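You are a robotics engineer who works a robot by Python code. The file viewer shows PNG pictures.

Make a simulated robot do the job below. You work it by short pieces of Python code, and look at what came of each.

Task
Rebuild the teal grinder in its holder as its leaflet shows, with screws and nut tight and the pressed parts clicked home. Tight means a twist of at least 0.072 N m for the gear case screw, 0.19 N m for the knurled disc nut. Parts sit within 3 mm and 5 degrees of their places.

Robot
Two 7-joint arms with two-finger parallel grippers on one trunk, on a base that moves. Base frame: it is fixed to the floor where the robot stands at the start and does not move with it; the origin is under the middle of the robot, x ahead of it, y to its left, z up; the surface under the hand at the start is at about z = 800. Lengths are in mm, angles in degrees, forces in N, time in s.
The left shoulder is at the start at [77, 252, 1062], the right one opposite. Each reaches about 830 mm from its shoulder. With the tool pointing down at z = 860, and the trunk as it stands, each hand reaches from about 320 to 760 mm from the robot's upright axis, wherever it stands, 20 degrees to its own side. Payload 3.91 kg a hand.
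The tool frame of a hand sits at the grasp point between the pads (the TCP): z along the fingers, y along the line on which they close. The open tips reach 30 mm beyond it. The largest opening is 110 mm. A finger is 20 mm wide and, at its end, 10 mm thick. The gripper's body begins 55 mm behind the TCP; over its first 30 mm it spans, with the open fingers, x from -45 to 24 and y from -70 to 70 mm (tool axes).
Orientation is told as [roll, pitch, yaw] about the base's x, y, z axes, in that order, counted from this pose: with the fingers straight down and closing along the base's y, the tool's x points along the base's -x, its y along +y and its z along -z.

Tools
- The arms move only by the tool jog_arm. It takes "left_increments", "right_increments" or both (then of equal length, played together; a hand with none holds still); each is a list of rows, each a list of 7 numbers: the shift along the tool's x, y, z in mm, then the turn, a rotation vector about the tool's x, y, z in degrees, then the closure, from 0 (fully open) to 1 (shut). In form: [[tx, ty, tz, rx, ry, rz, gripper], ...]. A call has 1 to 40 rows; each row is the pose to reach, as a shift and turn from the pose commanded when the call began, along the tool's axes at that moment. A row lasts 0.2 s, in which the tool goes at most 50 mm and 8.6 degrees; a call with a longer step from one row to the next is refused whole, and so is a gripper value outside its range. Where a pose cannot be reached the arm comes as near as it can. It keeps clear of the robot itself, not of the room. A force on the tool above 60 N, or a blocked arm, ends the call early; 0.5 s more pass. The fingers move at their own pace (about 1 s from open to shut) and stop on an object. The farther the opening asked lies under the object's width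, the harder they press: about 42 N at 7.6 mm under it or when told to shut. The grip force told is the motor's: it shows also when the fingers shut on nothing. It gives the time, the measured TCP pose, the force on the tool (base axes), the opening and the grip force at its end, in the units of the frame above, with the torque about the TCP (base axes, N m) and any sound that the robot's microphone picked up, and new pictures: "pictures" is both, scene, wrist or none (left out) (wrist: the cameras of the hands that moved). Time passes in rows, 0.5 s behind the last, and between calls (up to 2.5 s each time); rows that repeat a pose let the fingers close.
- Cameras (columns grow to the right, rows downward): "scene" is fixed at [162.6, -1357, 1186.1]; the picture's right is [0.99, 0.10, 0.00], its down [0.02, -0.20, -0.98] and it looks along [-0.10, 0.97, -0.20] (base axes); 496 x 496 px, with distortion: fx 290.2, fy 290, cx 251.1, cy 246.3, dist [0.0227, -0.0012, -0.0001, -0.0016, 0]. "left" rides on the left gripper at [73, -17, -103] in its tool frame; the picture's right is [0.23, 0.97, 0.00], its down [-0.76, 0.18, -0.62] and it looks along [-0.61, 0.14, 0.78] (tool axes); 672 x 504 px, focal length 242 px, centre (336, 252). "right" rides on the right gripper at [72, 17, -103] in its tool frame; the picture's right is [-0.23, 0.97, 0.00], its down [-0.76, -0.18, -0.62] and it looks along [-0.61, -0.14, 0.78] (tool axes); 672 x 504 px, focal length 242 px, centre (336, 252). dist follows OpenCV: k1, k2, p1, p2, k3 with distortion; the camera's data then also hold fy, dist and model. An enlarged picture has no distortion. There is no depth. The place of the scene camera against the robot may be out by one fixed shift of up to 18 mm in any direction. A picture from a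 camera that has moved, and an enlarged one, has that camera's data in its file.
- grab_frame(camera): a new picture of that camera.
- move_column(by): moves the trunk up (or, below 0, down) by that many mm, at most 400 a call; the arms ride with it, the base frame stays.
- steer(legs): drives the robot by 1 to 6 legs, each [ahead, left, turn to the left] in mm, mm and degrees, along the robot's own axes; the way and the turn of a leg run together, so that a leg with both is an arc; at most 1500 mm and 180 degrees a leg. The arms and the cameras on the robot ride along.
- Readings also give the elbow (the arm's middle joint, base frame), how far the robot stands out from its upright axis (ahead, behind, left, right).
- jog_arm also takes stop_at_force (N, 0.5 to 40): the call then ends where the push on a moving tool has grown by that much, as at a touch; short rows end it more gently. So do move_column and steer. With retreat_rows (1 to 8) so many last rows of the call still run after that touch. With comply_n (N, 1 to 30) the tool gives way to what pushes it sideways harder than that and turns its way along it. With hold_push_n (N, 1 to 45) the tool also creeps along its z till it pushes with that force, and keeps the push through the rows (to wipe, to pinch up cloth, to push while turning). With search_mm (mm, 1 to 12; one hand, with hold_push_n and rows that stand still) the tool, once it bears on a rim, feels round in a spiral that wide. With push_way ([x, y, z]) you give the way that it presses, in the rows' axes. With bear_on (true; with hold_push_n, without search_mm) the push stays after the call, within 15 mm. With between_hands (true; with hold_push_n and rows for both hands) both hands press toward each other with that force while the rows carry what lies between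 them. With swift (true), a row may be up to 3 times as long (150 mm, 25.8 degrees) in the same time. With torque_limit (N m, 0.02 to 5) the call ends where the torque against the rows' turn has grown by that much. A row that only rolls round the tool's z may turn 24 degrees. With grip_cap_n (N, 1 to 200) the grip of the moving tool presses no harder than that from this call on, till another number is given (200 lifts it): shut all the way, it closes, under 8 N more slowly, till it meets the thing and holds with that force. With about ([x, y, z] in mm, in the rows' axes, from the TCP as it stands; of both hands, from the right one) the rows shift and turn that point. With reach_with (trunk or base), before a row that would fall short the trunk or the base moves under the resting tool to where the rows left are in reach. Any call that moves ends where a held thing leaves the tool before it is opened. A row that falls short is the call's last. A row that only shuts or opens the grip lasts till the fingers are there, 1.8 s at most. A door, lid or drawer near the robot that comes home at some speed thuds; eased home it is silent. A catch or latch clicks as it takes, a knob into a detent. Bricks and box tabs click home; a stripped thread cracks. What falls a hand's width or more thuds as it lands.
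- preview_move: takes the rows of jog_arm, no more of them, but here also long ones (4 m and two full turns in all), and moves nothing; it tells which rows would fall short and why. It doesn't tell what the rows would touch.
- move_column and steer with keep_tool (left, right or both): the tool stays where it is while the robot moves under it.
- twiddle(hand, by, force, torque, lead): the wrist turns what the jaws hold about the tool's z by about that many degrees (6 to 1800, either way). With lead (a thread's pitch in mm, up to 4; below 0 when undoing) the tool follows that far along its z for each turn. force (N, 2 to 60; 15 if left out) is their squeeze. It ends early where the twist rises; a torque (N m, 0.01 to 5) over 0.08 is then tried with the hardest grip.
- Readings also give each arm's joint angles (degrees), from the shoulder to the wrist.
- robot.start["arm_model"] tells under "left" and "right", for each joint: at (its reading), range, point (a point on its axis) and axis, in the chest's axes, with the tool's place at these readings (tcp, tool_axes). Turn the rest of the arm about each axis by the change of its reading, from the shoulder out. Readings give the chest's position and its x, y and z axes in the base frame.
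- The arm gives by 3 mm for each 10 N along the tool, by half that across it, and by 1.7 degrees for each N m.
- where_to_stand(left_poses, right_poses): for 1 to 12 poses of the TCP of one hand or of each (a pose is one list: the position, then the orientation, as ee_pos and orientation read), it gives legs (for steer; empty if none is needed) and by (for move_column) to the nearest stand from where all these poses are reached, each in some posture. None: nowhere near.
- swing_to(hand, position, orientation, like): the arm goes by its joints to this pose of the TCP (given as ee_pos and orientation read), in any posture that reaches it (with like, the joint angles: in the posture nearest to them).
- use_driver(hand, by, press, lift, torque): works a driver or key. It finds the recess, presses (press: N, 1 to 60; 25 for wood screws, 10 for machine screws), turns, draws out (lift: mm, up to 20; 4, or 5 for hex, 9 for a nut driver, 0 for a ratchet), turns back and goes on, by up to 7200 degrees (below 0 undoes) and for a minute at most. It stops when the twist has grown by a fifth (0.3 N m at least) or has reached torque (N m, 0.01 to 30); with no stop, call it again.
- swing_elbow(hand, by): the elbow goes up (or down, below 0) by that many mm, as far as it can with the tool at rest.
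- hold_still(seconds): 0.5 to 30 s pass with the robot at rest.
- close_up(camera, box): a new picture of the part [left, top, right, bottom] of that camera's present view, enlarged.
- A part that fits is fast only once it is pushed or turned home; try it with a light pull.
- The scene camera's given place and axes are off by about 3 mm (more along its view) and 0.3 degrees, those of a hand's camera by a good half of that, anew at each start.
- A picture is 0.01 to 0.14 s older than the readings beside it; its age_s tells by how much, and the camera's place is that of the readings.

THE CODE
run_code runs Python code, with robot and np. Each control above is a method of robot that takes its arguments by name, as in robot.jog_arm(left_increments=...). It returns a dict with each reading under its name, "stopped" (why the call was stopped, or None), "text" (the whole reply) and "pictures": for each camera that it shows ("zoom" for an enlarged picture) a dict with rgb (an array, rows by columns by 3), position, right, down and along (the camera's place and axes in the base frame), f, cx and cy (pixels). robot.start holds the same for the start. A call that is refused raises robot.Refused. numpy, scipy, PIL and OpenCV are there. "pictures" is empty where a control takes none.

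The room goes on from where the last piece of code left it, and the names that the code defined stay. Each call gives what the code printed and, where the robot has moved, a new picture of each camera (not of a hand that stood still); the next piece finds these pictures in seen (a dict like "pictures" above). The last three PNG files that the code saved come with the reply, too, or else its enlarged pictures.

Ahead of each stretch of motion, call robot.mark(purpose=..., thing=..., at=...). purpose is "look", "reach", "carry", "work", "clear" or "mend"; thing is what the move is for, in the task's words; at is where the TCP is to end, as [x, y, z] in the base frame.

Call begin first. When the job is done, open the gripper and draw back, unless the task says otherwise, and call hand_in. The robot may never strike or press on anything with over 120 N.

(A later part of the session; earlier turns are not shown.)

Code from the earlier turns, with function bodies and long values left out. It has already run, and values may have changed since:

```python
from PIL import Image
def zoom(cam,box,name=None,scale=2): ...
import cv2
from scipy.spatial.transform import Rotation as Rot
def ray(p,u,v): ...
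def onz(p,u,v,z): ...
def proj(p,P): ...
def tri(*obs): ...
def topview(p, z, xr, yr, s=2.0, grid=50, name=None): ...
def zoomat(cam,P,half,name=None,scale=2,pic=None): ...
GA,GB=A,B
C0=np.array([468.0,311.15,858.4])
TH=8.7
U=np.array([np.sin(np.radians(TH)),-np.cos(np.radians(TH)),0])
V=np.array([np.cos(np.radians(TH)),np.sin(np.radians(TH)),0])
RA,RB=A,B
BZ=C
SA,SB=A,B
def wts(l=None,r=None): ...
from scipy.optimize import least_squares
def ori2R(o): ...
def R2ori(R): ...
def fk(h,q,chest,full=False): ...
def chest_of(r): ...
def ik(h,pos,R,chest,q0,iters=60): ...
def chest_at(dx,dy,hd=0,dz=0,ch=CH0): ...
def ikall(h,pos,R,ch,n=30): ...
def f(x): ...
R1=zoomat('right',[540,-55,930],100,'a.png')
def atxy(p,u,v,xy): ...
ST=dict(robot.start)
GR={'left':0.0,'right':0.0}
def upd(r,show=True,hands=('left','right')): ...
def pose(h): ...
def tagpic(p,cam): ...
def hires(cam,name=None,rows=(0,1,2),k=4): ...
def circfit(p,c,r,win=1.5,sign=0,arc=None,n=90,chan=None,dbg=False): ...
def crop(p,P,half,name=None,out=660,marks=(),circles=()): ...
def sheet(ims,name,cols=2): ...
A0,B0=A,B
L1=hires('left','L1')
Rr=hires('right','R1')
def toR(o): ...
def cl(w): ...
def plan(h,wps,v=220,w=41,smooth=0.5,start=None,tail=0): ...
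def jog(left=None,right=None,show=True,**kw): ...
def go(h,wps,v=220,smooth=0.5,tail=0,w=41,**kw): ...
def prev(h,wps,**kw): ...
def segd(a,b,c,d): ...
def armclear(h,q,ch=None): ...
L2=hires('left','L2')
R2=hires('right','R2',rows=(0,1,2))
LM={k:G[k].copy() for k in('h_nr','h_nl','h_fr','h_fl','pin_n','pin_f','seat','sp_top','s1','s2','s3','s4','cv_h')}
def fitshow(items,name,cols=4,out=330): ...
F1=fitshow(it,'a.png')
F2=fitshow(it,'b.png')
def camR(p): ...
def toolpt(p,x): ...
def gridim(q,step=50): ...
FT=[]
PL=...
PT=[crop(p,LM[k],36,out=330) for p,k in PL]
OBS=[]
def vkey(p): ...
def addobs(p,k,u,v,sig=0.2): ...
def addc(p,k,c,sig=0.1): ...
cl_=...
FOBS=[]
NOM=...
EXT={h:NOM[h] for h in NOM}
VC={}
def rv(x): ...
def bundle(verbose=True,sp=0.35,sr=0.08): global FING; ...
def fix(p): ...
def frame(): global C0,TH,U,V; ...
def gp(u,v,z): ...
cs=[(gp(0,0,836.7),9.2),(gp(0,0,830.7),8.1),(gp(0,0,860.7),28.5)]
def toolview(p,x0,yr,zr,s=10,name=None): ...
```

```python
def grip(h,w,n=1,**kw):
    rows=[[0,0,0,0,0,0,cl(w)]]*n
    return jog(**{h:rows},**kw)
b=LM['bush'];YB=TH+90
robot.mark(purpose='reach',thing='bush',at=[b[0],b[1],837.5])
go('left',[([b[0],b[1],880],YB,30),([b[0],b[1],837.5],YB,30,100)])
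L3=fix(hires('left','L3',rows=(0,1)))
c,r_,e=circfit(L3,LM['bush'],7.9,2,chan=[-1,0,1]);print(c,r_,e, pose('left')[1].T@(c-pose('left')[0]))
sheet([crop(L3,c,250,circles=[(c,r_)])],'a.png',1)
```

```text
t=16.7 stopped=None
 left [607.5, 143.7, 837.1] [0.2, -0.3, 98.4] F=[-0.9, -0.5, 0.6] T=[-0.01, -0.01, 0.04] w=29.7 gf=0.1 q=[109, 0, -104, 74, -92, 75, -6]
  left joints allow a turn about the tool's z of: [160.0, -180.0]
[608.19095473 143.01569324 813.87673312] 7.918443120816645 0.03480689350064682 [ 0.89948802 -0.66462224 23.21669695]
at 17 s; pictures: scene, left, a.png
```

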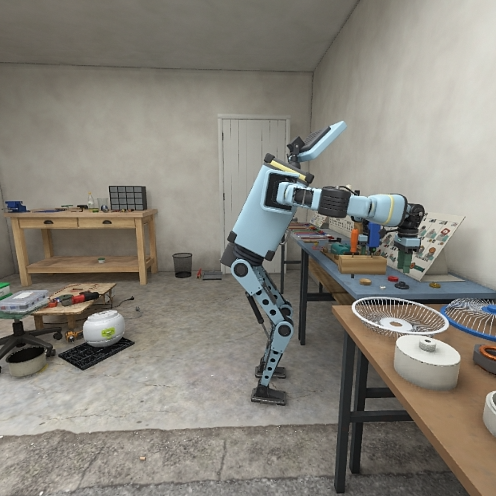

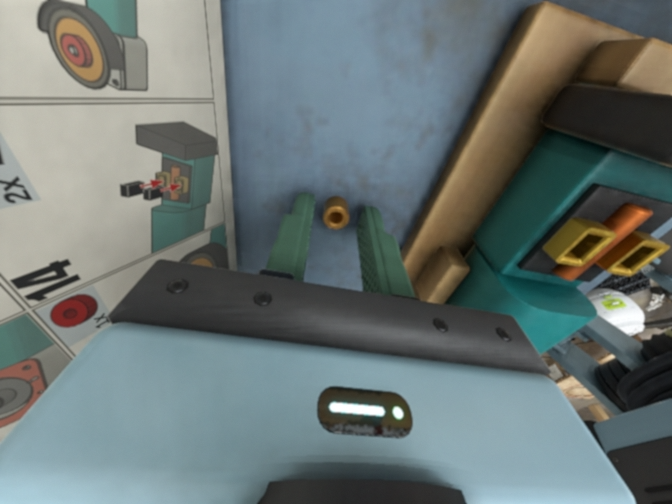

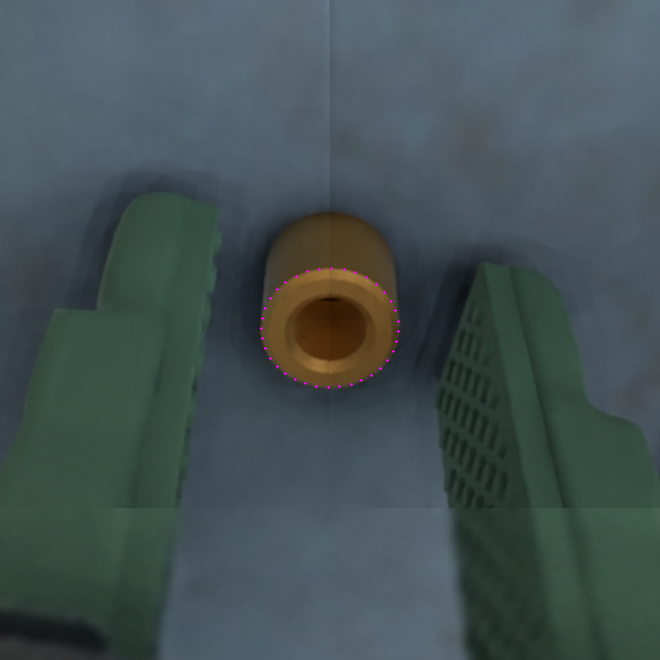

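```python
addc(L3,'bush',c,0.1)
grip('left',0)
robot.mark(purpose='carry',thing='bush',at=gp(0,0,861).tolist())
p,_=pose('left')
go('left',[([p[0],p[1],900],YB),([560,200,935],YB),(gp(0,0,930),YB),(gp(0,0,895),YB,None,120)])
def look(h,name=None,rows=(0,1)): return fix(hires(h,name,rows=rows))
def intool(h,P): t,R=pose(h);return (R.T@(np.array(P)-t))
def fromtool(h,x): t,R=pose(h);return t+R@np.array(x,float)
L4=look('left','L4')
c,r_,e=circfit(L4,fromtool('left',[0.9,0,23.2]),7.9,1.5,chan=[-1,0,1]);print(c,r_,e,intool('left',c))
ms=[LM[k] for k in('h_nr','h_nl','h_fr','h_fl','pin_n','pin_f')]
sheet([crop(L4,gp(0,0,855),450,out=1000,circles=[(c,r_),(gp(0,0,836.7),9.7),(gp(0,0,860.7),29)],marks=ms)],'a.png',1)
```

```text
t=17.3 stopped=None
 left [607.6, 143.8, 836.9] [0.2, -0.3, 98.4] F=[0.0, 0.6, 0.5] T=[0.02, -0.01, -0.01] w=14.8 gf=42.1 q=[109, 0, -104, 74, -92, 75, -6]
  left_mean force: [0.4, 0.03, 0.17]
  right_mean force: [0.12, 0.3, 0.09]
  left joints allow a turn about the tool's z of: [160.0, -180.0]
t=19.9 stopped=None
 left [465.4, 308.5, 895.3] [0.2, -0.2, 99.0] F=[-0.7, 0.0, -0.7] T=[0.0, -0.01, -0.03] w=14.7 gf=42.0 q=[118, 33, -106, 129, -98, 78, 15]
  left joints allow a turn about the tool's z of: [180.0, -160.0]
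[465.5532413  307.75213827 872.0971411 ] 7.864800959499155 0.056287127890564406 [ 0.84361498 -0.1153464  23.19979419]
at 20 s; pictures: scene, left, a.png
```

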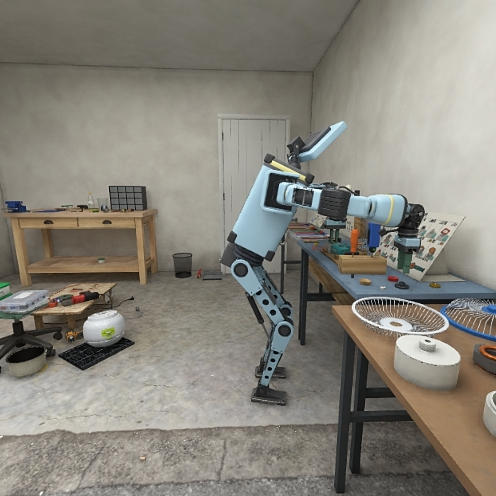

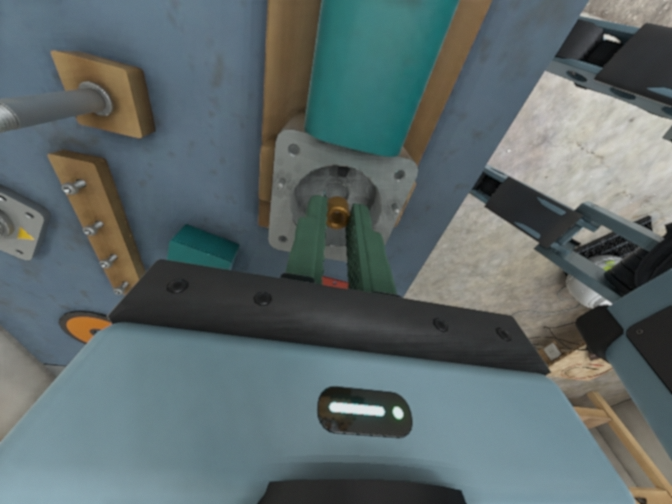

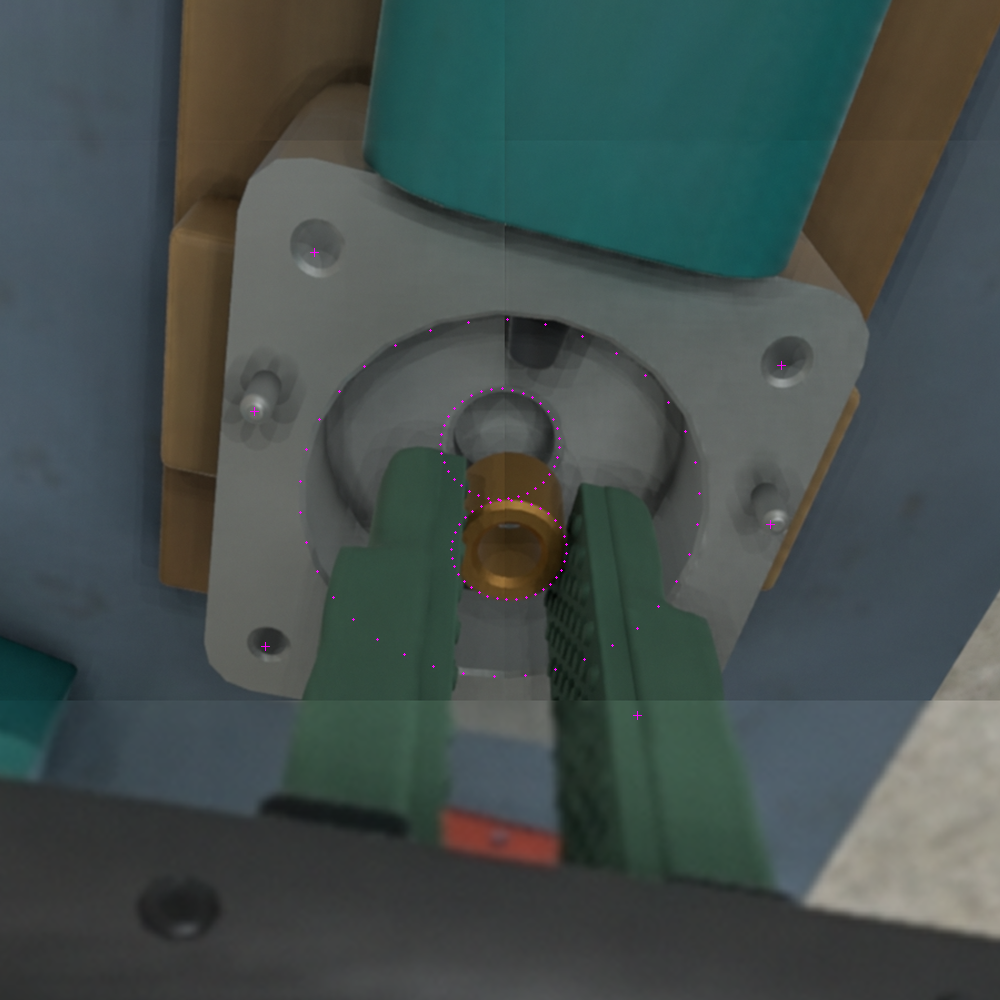

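```python
cb=c.copy();uvb=proj(L4,c)
q=crop(L4,gp(0,0,855),450,out=1000)
F=fitshow([(L4,k,3.4,1.0,{}) for k in('h_nr','h_fr','h_fl')],'a.png')
for x in F: addc(*x,0.1)
addobs(q,'pin_f',255,409,.15);addobs(q,'pin_n',777,522,.15)
bundle();frame();fix(L4)
def vpose(p):
    t,R=p['tcp'];d=VC.get(vkey(p),np.zeros(6));return t+d[:3],rv(d[3:])@R
def tool_on(p,u,v,zt):
    e=EXT[p['cam']];d=e[1]@np.array([(u-p['cx'])/p['f'],(v-p['cy'])/p['f'],1]);return e[0]+d*(zt-e[0][2])/d[2]
bt=tool_on(L4,*uvb,23.2);t,R=vpose(L4);print('bush in tool',bt,'bottom world',t+R@(bt+[0,0,14]),C0)
```

```text
0 h_nr [439.74 273.49 860.69] 3.48 0.0
1 h_fr [501.19 282.77 860.69] 3.47 0.0
2 h_fl [491.91 344.24 860.68] 3.42 0.03
ext [ 1.68 -0.53 -2.09  0.14 -0.01  0.    2.76 -0.5  -0.18 -0.08 -0.07  0.02] sd [0.29 0.23 0.7  0.07 0.08 0.05 0.32 0.22 0.71 0.07 0.09 0.05] fing [9.74 0.59 0.31] rms 0.53 0.8
  ['left', 407.7, 351.6, 1072.2] [-0.7  -0.22 -0.24 -0.01  0.09 -0.04]
  ['left', 465.4, 308.5, 895.3] [ 0.21  0.49 -0.18  0.02 -0.01 -0.01]
  ['left', 522.4, 549.8, 1071.5] [-0.04 -0.15 -0.07 -0.    0.01 -0.06]
  ['left', 601.8, 185.2, 989.7] [-0.01  0.5   0.43  0.09  0.03  0.  ]
  ['left', 607.5, 143.7, 837.1] [ 0.05 -0.07 -0.05 -0.   -0.   -0.  ]
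  ['right', 430.8, 21.7, 1091.6] [ 0.41  0.02  0.45  0.   -0.08 -0.07]
  ['right', 547.0, 220.4, 1092.4] [-0.16 -0.59 -0.33  0.02  0.05 -0.01]
  ['right', 630.9, -237.8, 894.9] [ 0.11  0.04  0.07  0.01 -0.01 -0.01]
{'bush': [608.33, 142.78, 814.13], 'cv_h': [711.37, 446.05, 806.57], 'h_fl': [492.15, 344.53, 860.79], 'h_fr': [501.42, 283.22, 860.81], 'h_nl': [430.84, 335.25, 860.8], 'h_nr': [440.12, 273.94, 860.81], 'nut': [630.27, -155.22, 809.77], 'pin_f': [502.86, 302.37, 869.04], 'pin_n': [432.84, 291.8, 869.03], 's1': [656.04, 388.4, 824.64], 's2': [650.27, 428.17, 824.4], 's3': [644.5, 467.85, 824.21], 's4': [638.33, 507.23, 824.59], 'seat': [465.86, 309.32, 836.83], 'sp_top': [627.25, 313.45, 890.18], 'spacer': [553.36, -265.48, 806.42]}
bad []
[466.13 309.23 860.8 ] 8.6
bush in tool [ 0.837124   -0.13095937 23.2       ] bottom world [465.72184858 308.30578024 857.91919023] [466.1348357  309.23449189 860.80438546]
at 20 s; pictures: a.png
```

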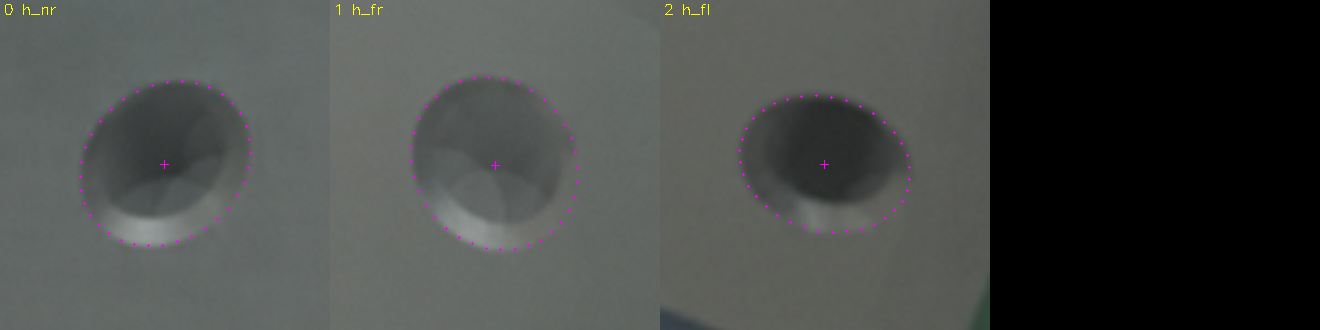

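```python
def rel(h,ds,v=60,smooth=0.3,tail=0,ori=None,w=None,**kw):
    p,R=pose(h);ds=np.atleast_2d(ds)
    return go(h,[(p+d,ori,w) for d in ds],v=v,smooth=smooth,tail=tail,**kw)
r=rel('left',[[0.4,0.9,-10],[0.4,0.9,-28.5]],v=25,stop_at_force=10);print(r['text'][:200])
```

```text
t=21.7 stopped=None
 left [466.9, 310.5, 868.4] [0.2, -0.4, 98.9] F=[-1.7, 2.2, 4.6] T=[0.06, 0.04, 0.01] w=14.7 gf=42.0 q=[115, 33, -108, 128, -101, 76, 15]
  left joints allow a turn about the tool's z of: [190.0, -160.0]
time: 21.7
left_ee_pos: [466.9, 310.5, 868.4]
left_orientation: [0.2, -0.4, 98.9]
left_contact_force: [-1.7, 2.2, 4.6]
left_torque: [0.06, 0.04, 0.01]
left_gripper_width: 14.7
left_gripper_force: 42.0
at 22 s; pictures: scene, left
```

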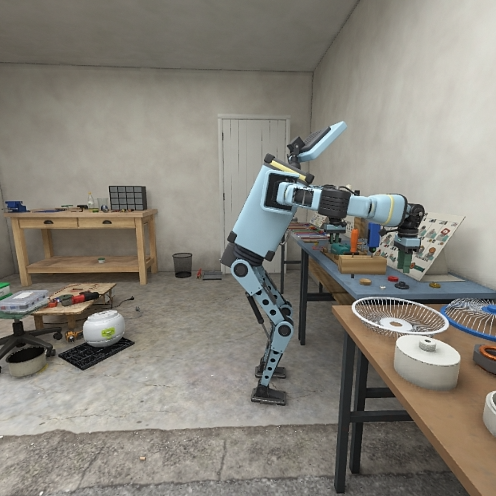

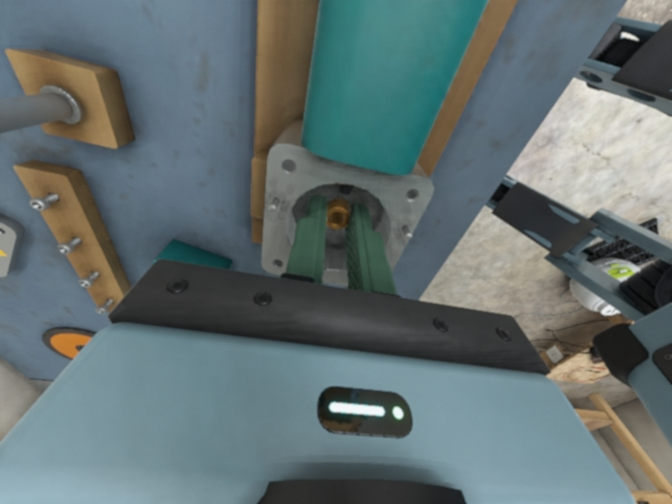

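```python
print([l for l in r['text'].split('\n') if not l.startswith(('left_','right_'))])
def still(h,n): return [[0,0,0,0,0,0,GR[h]]]*n
robot.mark(purpose='work',thing='bush',at=[466.9,310.5,868])
r=jog(left=still('left',6),hold_push_n=25);print([l for l in r['text'].split('\n') if not l.startswith(('left_','right_'))])
```

```text
['time: 21.7', "left joints allow a turn about the tool's z of: [190.0, -160.0]", 'trunk travel left (down, up): [-413.0, 101.0]', 'robot x, y, heading: [117.0, 198.6, 0.0]', 'stands out: [565.0, 286.0, 478.0, 604.0]', 'chest position: [157.6, 199.6, 1160.2]', 'chest axes: [[0.9032, -0.0013, -0.4292], [0.0013, 1.0, -0.0002], [0.4292, -0.0004, 0.9032]]']
t=23.1 stopped=None
 left [467.3, 309.8, 868.5] [-0.1, 0.2, 98.9] F=[-1.9, 3.7, 23.5] T=[0.1, 0.05, -0.01] w=14.7 gf=42.1 q=[114, 33, -108, 128, -102, 76, 15]
  left_mean force: [-1.16, 4.78, 21.03]
  right_mean force: [0.05, -0.2, -0.07]
  left joints allow a turn about the tool's z of: [190.0, -160.0]
['time: 23.1', "left joints allow a turn about the tool's z of: [190.0, -160.0]", 'trunk travel left (down, up): [-413.0, 101.0]', 'robot x, y, heading: [117.0, 198.5, 0.0]', 'stands out: [565.0, 286.0, 479.0, 604.0]', 'chest position: [156.2, 199.6, 1160.8]', 'chest axes: [[0.9036, -0.0014, -0.4284], [0.0015, 1.0, -0.0001], [0.4284, -0.0006, 0.9036]]']
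at 23 s; pictures: scene
```

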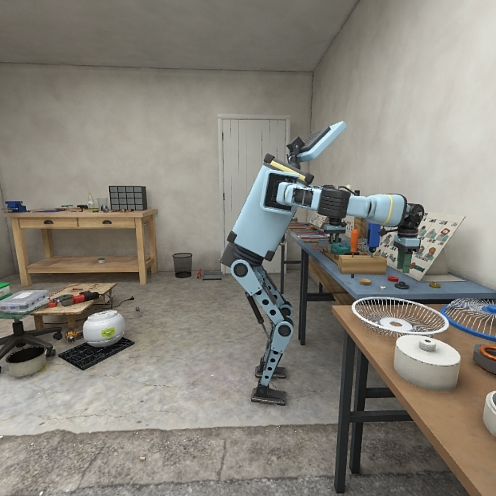

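```python
L5=look('left','L5')
F=fitshow([(L5,k,3.4,1.5,{}) for k in('h_nr','h_fr','h_fl')]+[(L5,fromtool('left',[0.9,0,23.2]),7.9,1.2,{'chan':[-1,0,1]})],'a.png')
print(intool('left',F[3][2]))
sheet([crop(L5,gp(0,0,840),170,out=900,circles=[(gp(0,0,836.8),9.7)])],'b.png',1)
```

```text
0 h_nr [440.75 274.52 860.81] 3.46 0.03
1 h_fr [502.23 283.76 860.81] 3.44 0.04
2 h_fl [492.91 344.6  860.79] 2.56 0.13
3 [467.4917715  308.83709807 845.30331826] [467.24 309.81 845.3 ] 7.94 0.04
[-0.10337919  0.09874087 23.19632519]
at 23 s; pictures: a.png, b.png
```

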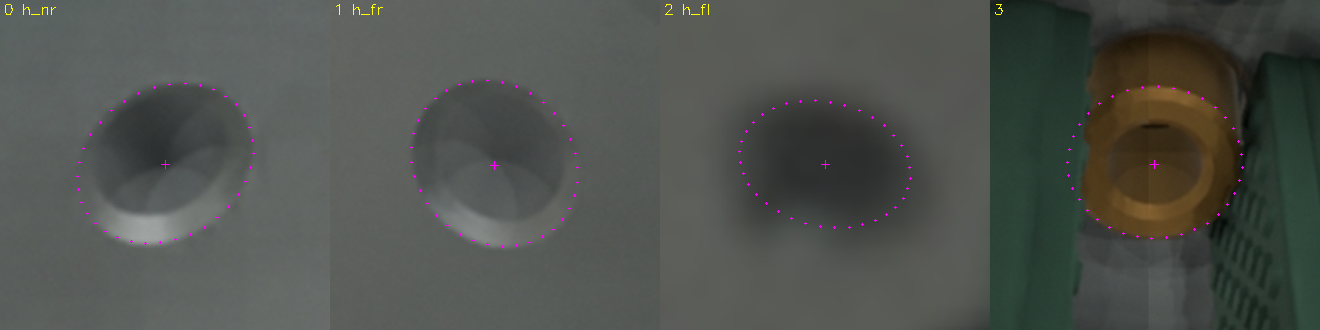

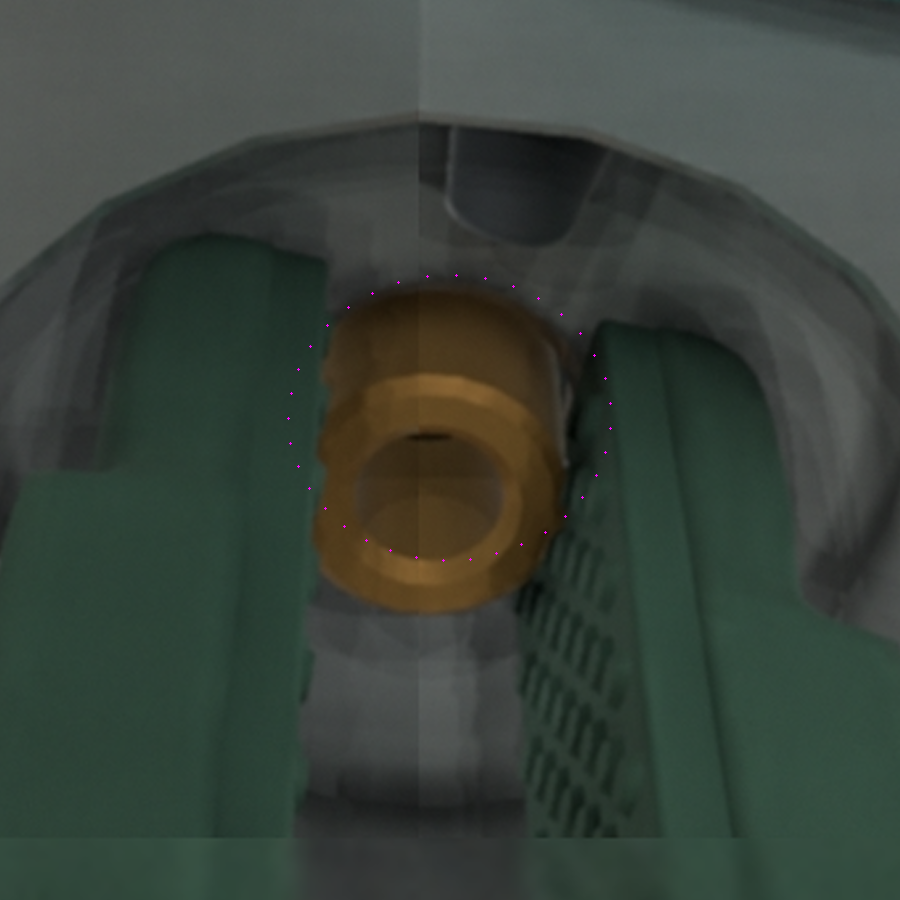

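```python
def other(r): print([l for l in r['text'].split('\n') if not l.startswith(('left_','right_','time','trunk','robot x','stands','chest','left joints','right joints'))])
r=jog(left=still('left',7),hold_push_n=42);other(r)
p0=pose('left')[0]
```

```text
t=24.7 stopped=None
 left [467.4, 309.7, 868.5] [-0.1, 0.1, 98.9] F=[-1.9, 7.7, 41.5] T=[0.15, 0.25, -0.07] w=14.7 gf=42.2 q=[114, 33, -108, 128, -102, 76, 15]
  left_mean force: [-1.8, 6.38, 39.87]
  right_mean force: [0.25, 0.06, 0.18]
  left joints allow a turn about the tool's z of: [190.0, -160.0]
[]
at 25 s; pictures: scene
```

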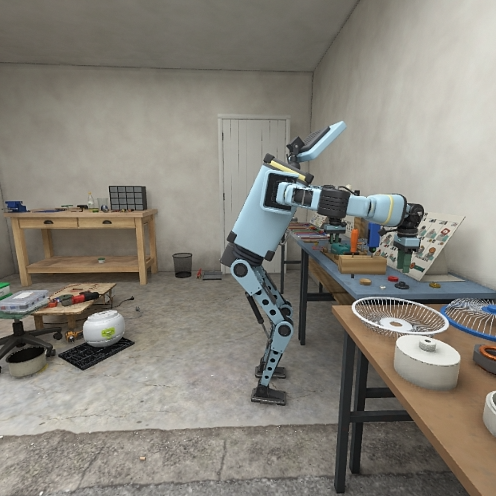

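```python
g=GR['left']
r=jog(left=[[0,0,-1,0,0,0,g],[0,0,-2,0,0,0,g]]);other(r)
```

```text
t=25.3 stopped=None
 left [467.4, 309.7, 868.5] [0.0, 0.1, 98.9] F=[-1.2, 6.1, 34.9] T=[0.16, 0.2, 0.0] w=14.7 gf=41.9 q=[114, 33, -108, 128, -102, 76, 15]
  left joints allow a turn about the tool's z of: [190.0, -160.0]
[]
at 25 s; pictures: scene
```

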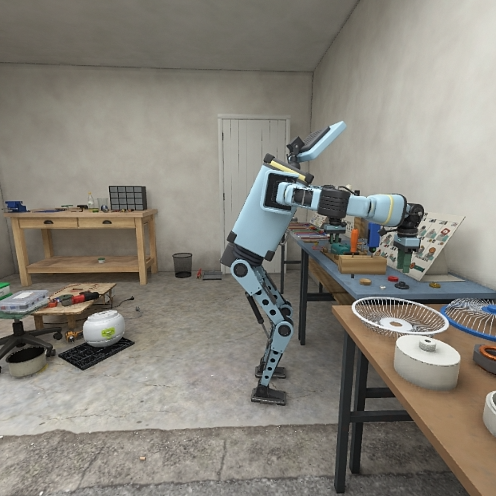

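```python
def axial(h,dz,n=4,tail=1,**kw):
    g=GR[h];s=[(1-np.cos(np.pi*(i+1)/n))/2 for i in range(n)]+[1]*tail
    r=jog(**{h:[[0,0,round(dz*x,3),0,0,0,g] for x in s]},**kw);other(r);return r
def pulltest(h,N=5,**kw):
    F=ST[h+'_contact_force'][2];return axial(h,-(F+N)*0.3,n=4,tail=2,**kw)
r=pulltest('left')
```

```text
t=26.6 stopped=None
 left [467.5, 309.7, 868.5] [0.2, 0.1, 98.8] F=[-1.5, 0.3, 5.0] T=[0.01, 0.04, 0.01] w=14.7 gf=41.0 q=[114, 33, -107, 128, -102, 76, 15]
  left_mean force: [-2.22, 0.23, 5.25]
  right_mean force: [-0.04, 0.04, 0.0]
  left joints allow a turn about the tool's z of: [190.0, -160.0]
[]
at 27 s; pictures: scene
```

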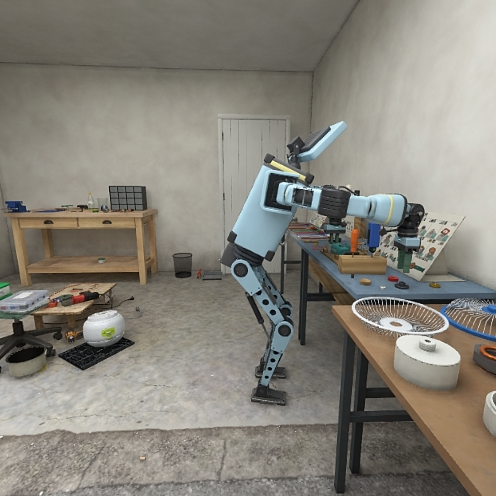

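```python
r=axial('left',-4.5,n=3,tail=2)
```

```text
t=27.7 stopped=None
 left [466.9, 309.4, 871.1] [0.2, 0.1, 98.9] F=[-2.1, -0.1, -1.2] T=[0.01, 0.06, 0.04] w=14.7 gf=41.8 q=[114, 33, -107, 128, -101, 76, 15]
  left_mean force: [-1.92, 0.05, -0.71]
  right_mean force: [0.25, 0.12, -0.19]
  left joints allow a turn about the tool's z of: [190.0, -160.0]
[]
at 28 s; pictures: scene
```

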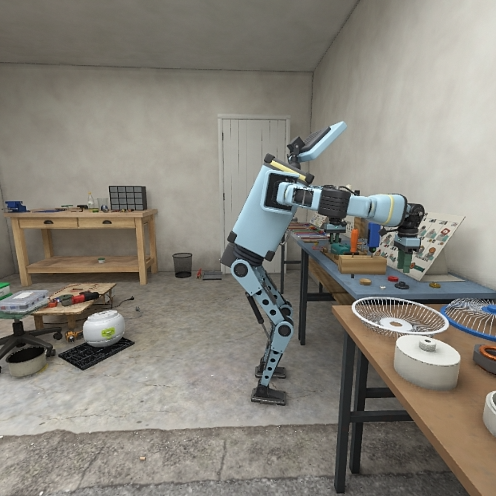

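```python
L6=look('left','L6')
F=fitshow([(L6,k,3.4,1.5,{}) for k in('h_nr','h_fr')]+[(L6,fromtool('left',[0.4,0,23.2]),7.9,1.2,{'chan':[-1,0,1]})],'a.png')
print(intool('left',F[2][2]))
def tcrop(p,x,half,out=440,gain=1.0,**kw):
    t,R=vpose(p);q=crop(p,t+R@np.array(x,float),half,out=out,**kw);q['im']=np.clip(q['im']*gain,0,255).astype(np.uint8);return q
sheet([tcrop(p,[0,0,27],110,gain=g) for p,g in((L3,1.3),(L4,1.5),(L5,2),(L6,2))],'b.png',2)
```

```text
0 h_nr [440.11 273.56 860.81] 2.9 0.11
1 h_fr [501.5  283.31 860.81] 3.48 0.02
2 [466.88814043 308.95228388 847.90087481] [466.72 309.48 847.9 ] 7.96 0.04
[-0.14884257  0.07998263 23.19932128]
at 28 s; pictures: a.png, b.png
```

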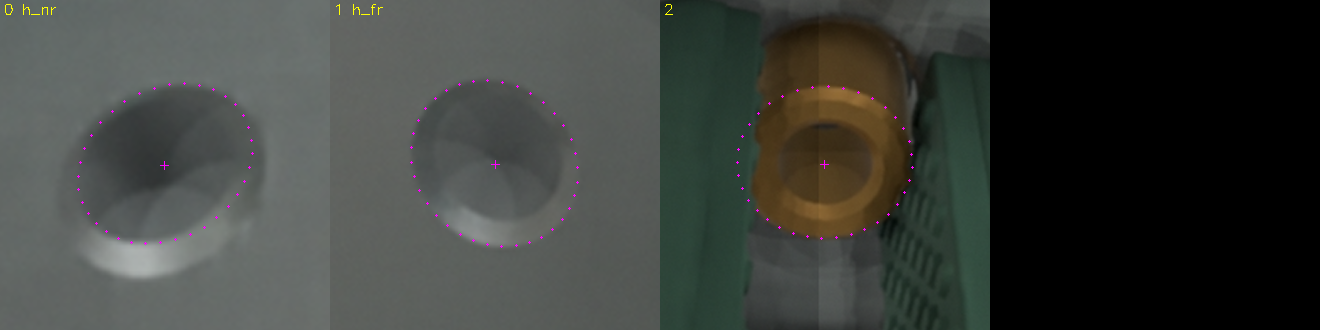

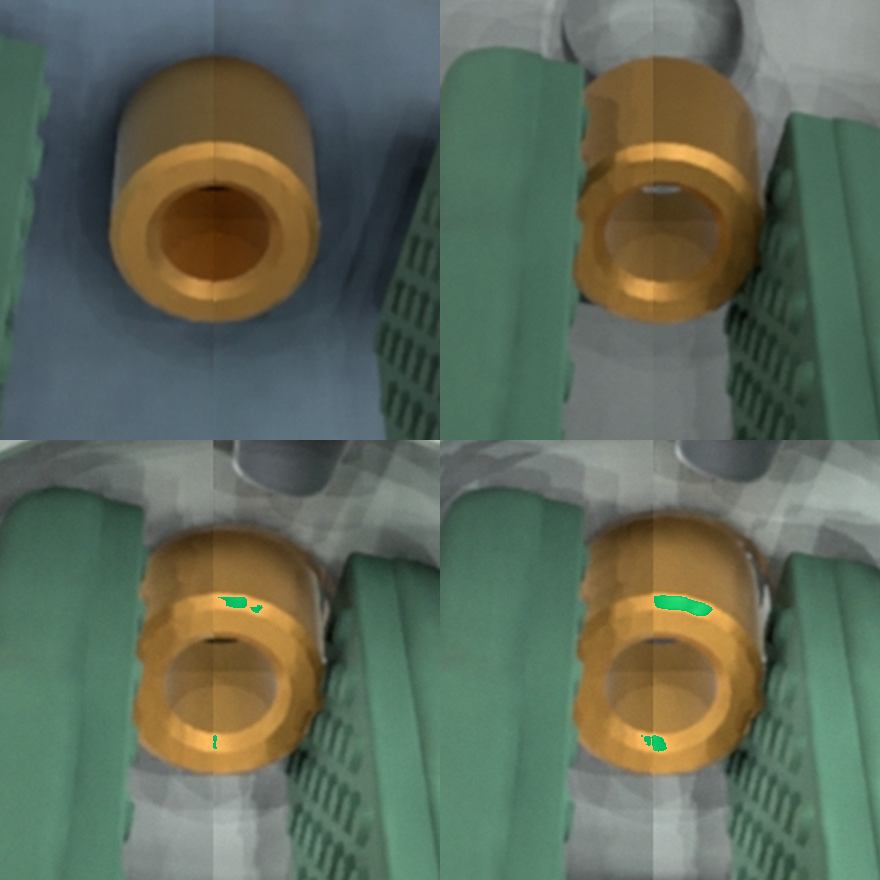

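```python
robot.mark(purpose='work',thing='bush',at=[466.3,309.3,868])
r=rel('left',[[0,0,6],[-0.9,0,7],[-0.9,0,4],[-0.9,0,-3.5]],v=20,smooth=0.2);other(r)
r=jog(left=still('left',7),hold_push_n=30);other(r)
```

```text
t=29.1 stopped=None
 left [467.0, 309.7, 868.1] [0.1, 0.1, 98.9] F=[-1.1, 0.7, 2.7] T=[0.05, 0.0, 0.02] w=14.7 gf=42.6 q=[114, 33, -107, 128, -102, 77, 15]
  left joints allow a turn about the tool's z of: [190.0, -160.0]
[]
t=30.7 stopped=None
 left [466.9, 309.6, 868.1] [0.0, 0.1, 98.9] F=[-1.8, 5.2, 32.1] T=[0.15, 0.21, -0.02] w=14.7 gf=42.0 q=[114, 33, -107, 128, -102, 77, 15]
  left_mean force: [-1.48, 4.2, 26.13]
  right_mean force: [0.08, 0.14, 0.12]
  left joints allow a turn about the tool's z of: [190.0, -160.0]
[]
at 31 s; pictures: scene
```

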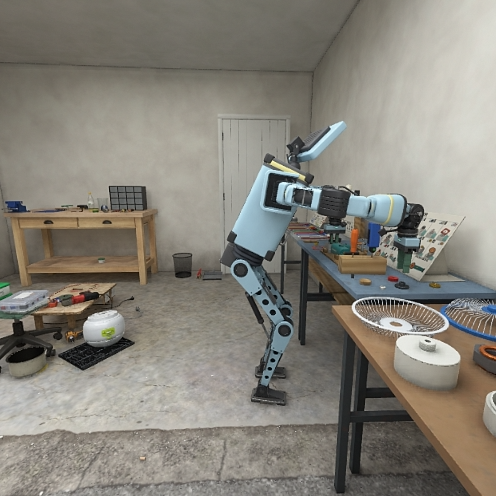

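```python
def release(h,w,keep=3.0,k=0.39):
    F=ST[h+'_contact_force'][2];dz=-max(F-keep,0)*k;g=GR[h];rows=[]
    if abs(dz)>0.3:
        n=max(1,min(3,int(abs(dz)/3)+1));rows=[[0,0,round(dz*(1-np.cos(np.pi*(i+1)/n))/2,3),0,0,0,g] for i in range(n)]
    else: dz=0
    rows+=[[0,0,round(dz,3),0,0,0,cl(w)]]
    r=jog(**{h:rows});other(r);return r
robot.mark(purpose='clear',thing='bush',at=[466.9,309.6,930])
release('left',25)
s=LM['sp_top'];p,_=pose('left')
robot.mark(purpose='reach',thing='spindle',at=[s[0],s[1],890])
go('left',[([p[0],p[1],925],YB,25,150),([540,311,950],YB,30),([s[0],s[1],945],YB,30),([s[0],s[1],890],YB,30,120)])
L7=look('left','L7')
F=fitshow([(L7,'sp_top',5,1.5,{})],'a.png',cols=1);print(intool('left',F[0][2]))
sheet([tcrop(L7,[0,0,35],330,out=900,gain=1.3)],'b.png',1)
```

```text
t=31.8 stopped=None
 left [467.3, 309.5, 868.1] [0.0, 0.1, 98.9] F=[1.4, 0.4, 2.7] T=[0.01, 0.0, -0.04] w=24.4 gf=0.1 q=[114, 33, -107, 128, -102, 77, 15]
  left joints allow a turn about the tool's z of: [190.0, -160.0]
[]
t=34.4 stopped=None
 left [626.4, 312.5, 890.8] [0.0, 0.0, 98.4] F=[1.4, -0.6, 0.1] T=[-0.02, 0.01, -0.02] w=29.5 gf=0.1 q=[116, 28, -102, 95, -91, 78, -14]
  left joints allow a turn about the tool's z of: [150.0, -180.0]
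0 sp_top [626.68 312.9  890.18] 4.92 0.03
[-0.35641311 -0.33340787  0.62364723]
at 34 s; pictures: scene, left, a.png, b.png
```

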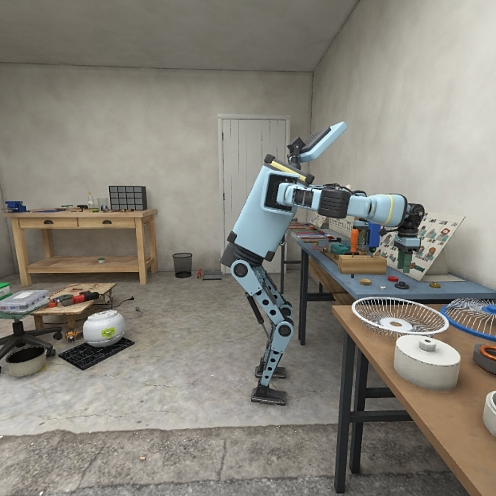

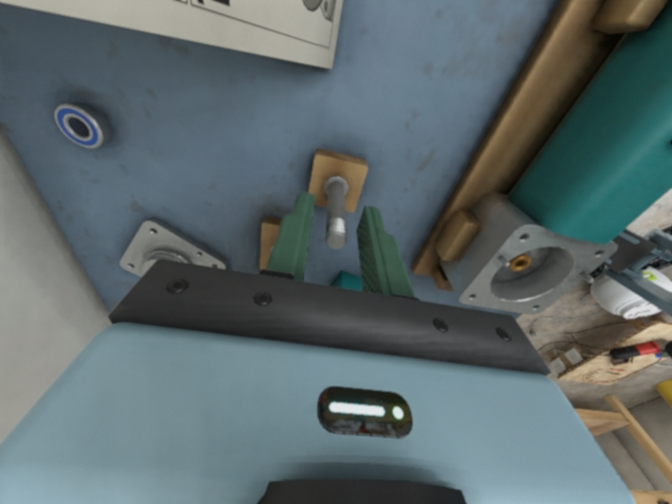

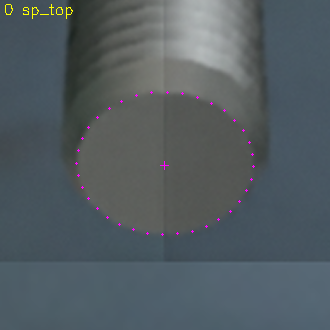

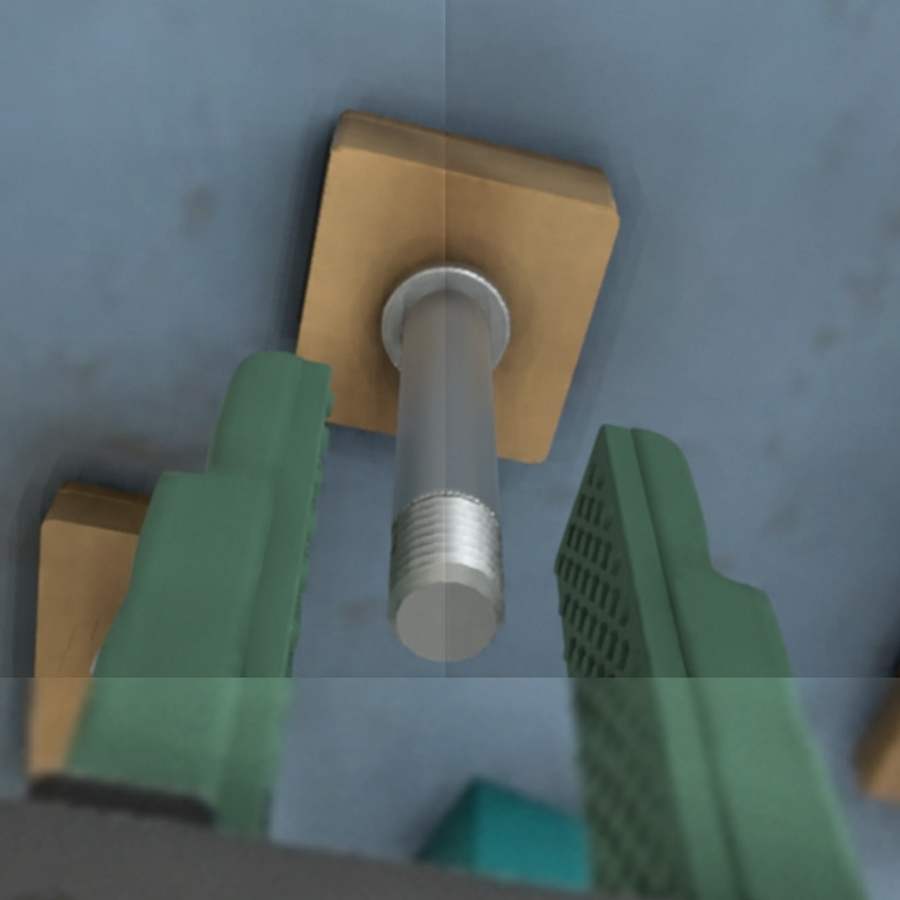

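```python
addc(*F[0],0.1)
L7=look('left','L7',rows=(0,1,2))
LM['bearing']=onz(L7,79*4,126*4,810)
blue={'chan':[1,0.5,-1]}
F=fitshow([(L7,gp(0,0,845),7.9,2,{'chan':[-1,0,1]}),(L7,'bearing',11,2,blue),(Rr,'bearing',11,3,blue),(L7,[626.7,312.9,820],9,2,{'arc':(150,400)}),(L7,'h_fr',3.4,1.2,{}),(L7,'h_nr',3.4,1.2,{}),(L7,'h_fl',3.4,1.2,{})],'a.png')
print('bush top on axis',atxy(L7,*proj(L7,F[0][2]),C0[:2]));print('bearing',tri((L7,*proj(L7,F[1][2])),(Rr,*proj(Rr,F[2][2]))))
print('collar in tool',intool('left',F[3][2]))
FF=F
grip('left',0)
robot.mark(purpose='carry',thing='spindle',at=gp(0,0,917).tolist())
p,_=pose('left')
go('left',[([p[0],p[1],920],YB,None,100),([p[0]-10,p[1],975],YB),(gp(0,0,980),YB),(gp(0,0,945),YB,None,100)])
L8=look('left','L8')
sheet([tcrop(L8,[0,0,70],300,out=900,gain=1.3)],'b.png',1)
```

```text
0 [466.1348357  309.23449189 845.        ] [464.96 308.78 845.  ] 8.03 0.11
1 bearing [808.53 341.8  810.  ] 11.96 0.01
2 bearing [808.85 341.99 810.  ] 11.85 0.05
3 [626.7, 312.9, 820] [626.66 313.39 820.  ] 9.04 0.02
4 h_fr [501.5  282.7  860.81] 3.4 0.04
5 h_nr [440.51 273.63 860.81] 3.4 0.06
6 h_fl [492.35 343.92 860.79] 3.41 0.03
bush top on axis [465.9 308.5 845.7]
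bearing (array([808.97, 342.05, 809.66]), [0.13, 0.13])
collar in tool [-0.83923928 -0.38197961 70.8       ]
t=34.9 stopped=None
 left [625.9, 312.3, 890.8] [-0.1, 0.0, 98.4] F=[0.6, 0.0, 0.2] T=[0.01, -0.11, 0.0] w=11.0 gf=41.9 q=[116, 28, -102, 95, -91, 78, -14]
  left_mean force: [0.3, 0.01, -0.2]
  right_mean force: [-0.26, -0.11, -0.07]
  left joints allow a turn about the tool's z of: [150.0, -180.0]
t=37.5 stopped=None
 left [466.8, 308.4, 943.6] [0.2, 0.1, 99.0] F=[0.1, 0.3, -1.0] T=[0.01, -0.02, -0.02] w=10.9 gf=41.6 q=[122, 34, -100, 130, -90, 82, 14]
  left joints allow a turn about the tool's z of: [180.0, -150.0]
at 38 s; pictures: scene, left, a.png, b.png
```

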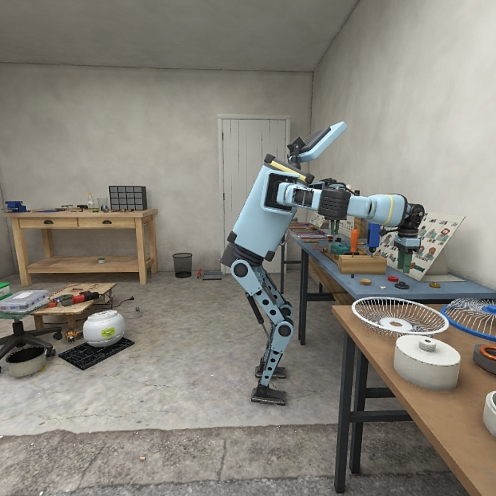

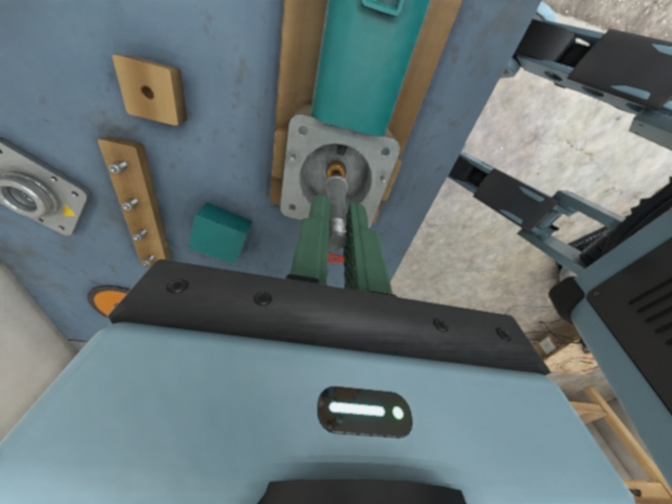

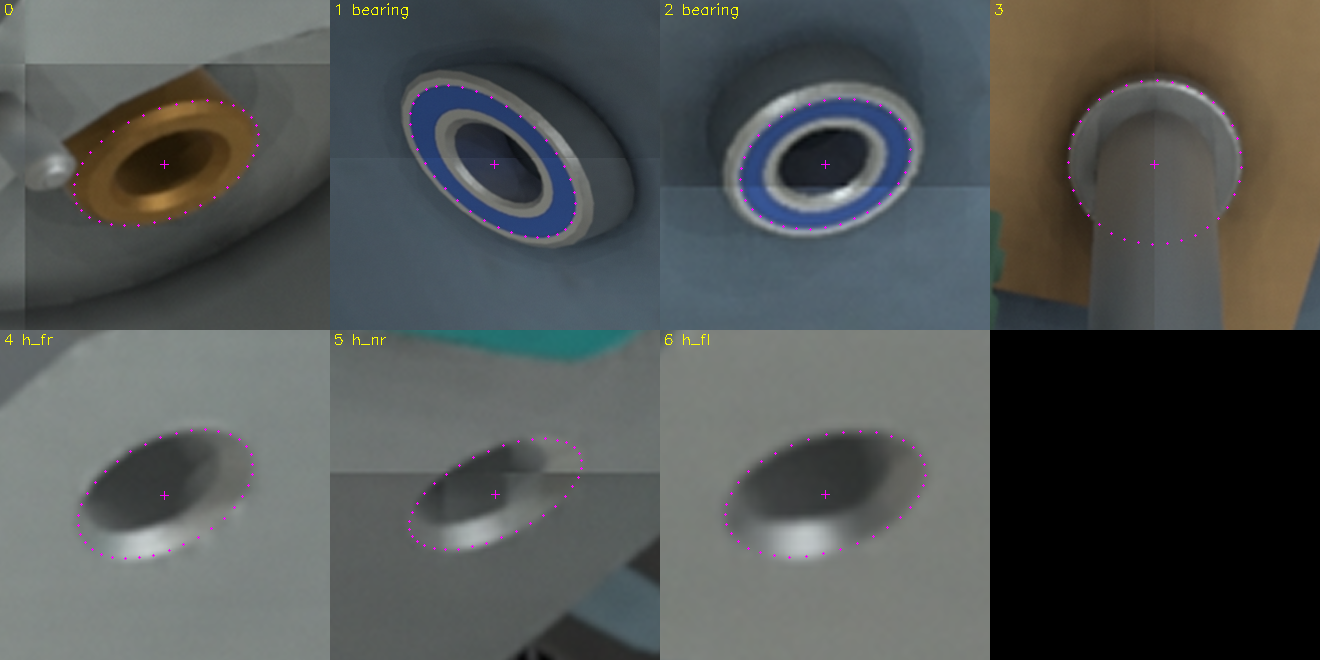

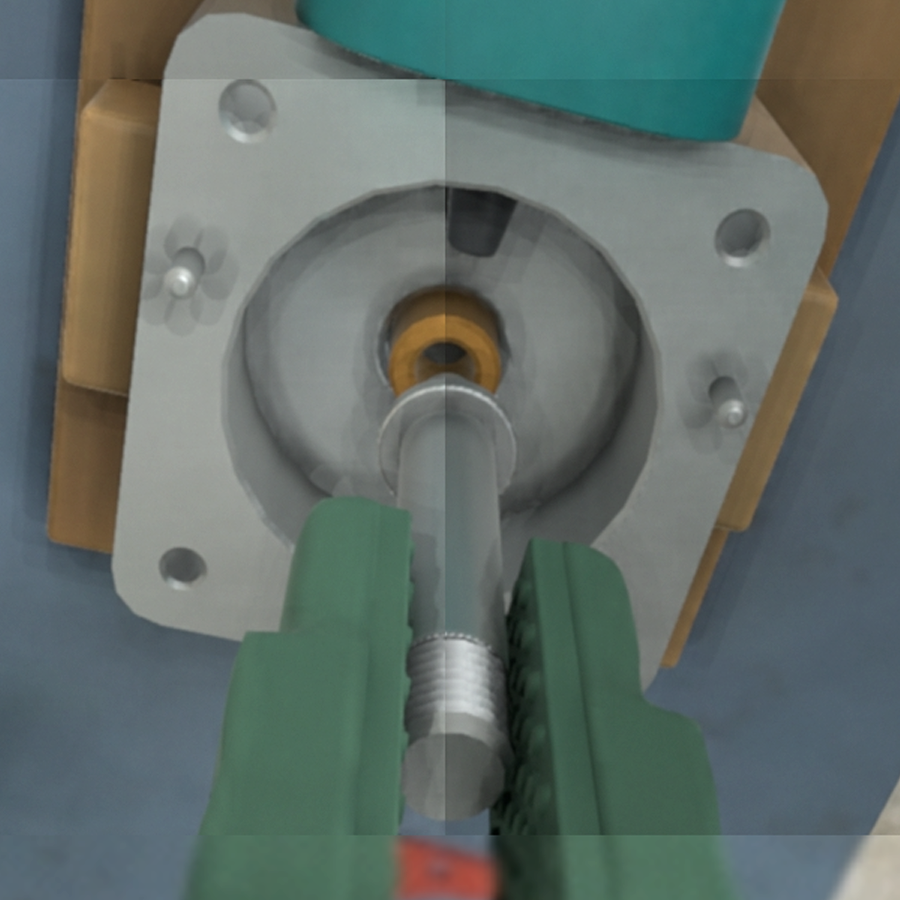

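```python
for i in(1,2,4,5,6): addc(*FF[i],0.12)
F=fitshow([(L8,gp(0,0,845.5),7.9,1.5,{'chan':[-1,0,1],'arc':(160,400)}),(L8,fromtool('left',[-0.8,0,70.8]),9,1.5,{'arc':(150,400)}),(L8,fromtool('left',[-0.4,0,0.6]),4.95,1,{}),(L8,'h_fr',3.4,1.2,{}),(L8,'h_nr',3.4,1.2,{}),(L8,'h_fl',3.4,1.2,{})],'a.png')
uvs=[proj(L8,x[2]) for x in F]
for i in(3,4,5): addc(*F[i],0.1)
bundle(False);frame();fix(L8)
col=tool_on(L8,*uvs[1],70.8);top=tool_on(L8,*uvs[2],0.6);tip=col+(col-top)*12/70;t,R=vpose(L8)
print('collar',col,'top',top,'tip world',t+R@tip,'bush',onz(L8,*uvs[0],845.5))
```

```text
0 [466.1348357  309.23449189 845.5       ] [466.98 308.92 845.5 ] 7.95 0.03
1 [466.45008755 309.02944139 872.79914291] [466.62 309.13 872.8 ] 8.88 0.05
2 [466.73552152 308.7937128  942.99930644] [466.54 308.94 943.  ] 4.86 0.05
3 h_fr [502.65 282.73 860.81] 3.02 0.08
4 h_nr [441.15 274.06 860.81] 3.46 0.03
5 h_fl [493.27 344.55 860.79] 3.42 0.04
[466.25 309.2  860.74] 8.57
collar [-0.91151158 -0.17369091 70.8       ] top [-0.58412225  0.12314805  0.6       ] tip world [465.64203648 309.19088177 860.65393775] bush [465.98762341 308.90814806 845.5       ]
at 38 s; pictures: a.png
```

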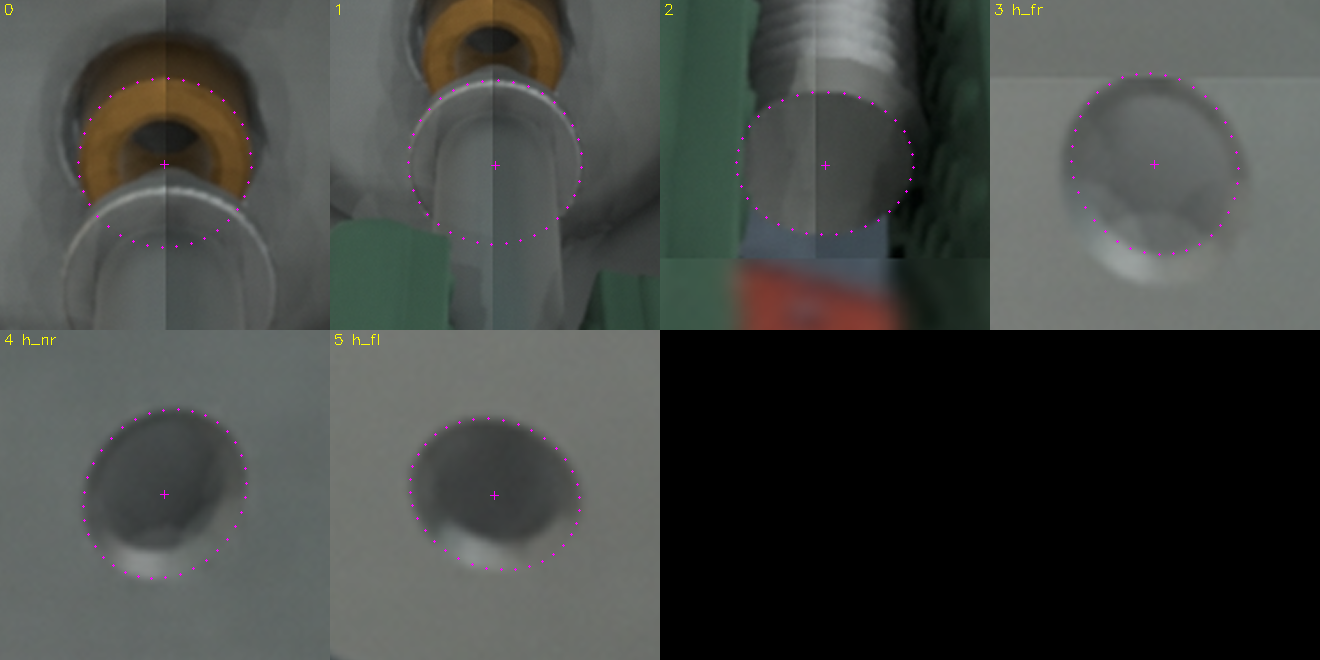

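```python
del OBS[-3]
r=rel('left',[[0.3,-0.3,-8],[0.3,-0.3,-27]],v=25,stop_at_force=8);other(r)
```

```text
t=39.3 stopped=None
 left [467.3, 309.4, 919.6] [0.2, 0.0, 99.0] F=[-1.4, 1.7, 3.4] T=[0.05, 0.08, 0.0] w=10.9 gf=42.1 q=[119, 34, -102, 130, -94, 80, 15]
  left joints allow a turn about the tool's z of: [180.0, -160.0]
  heard: snap
['heard: snap']
at 39 s; pictures: scene, left
```

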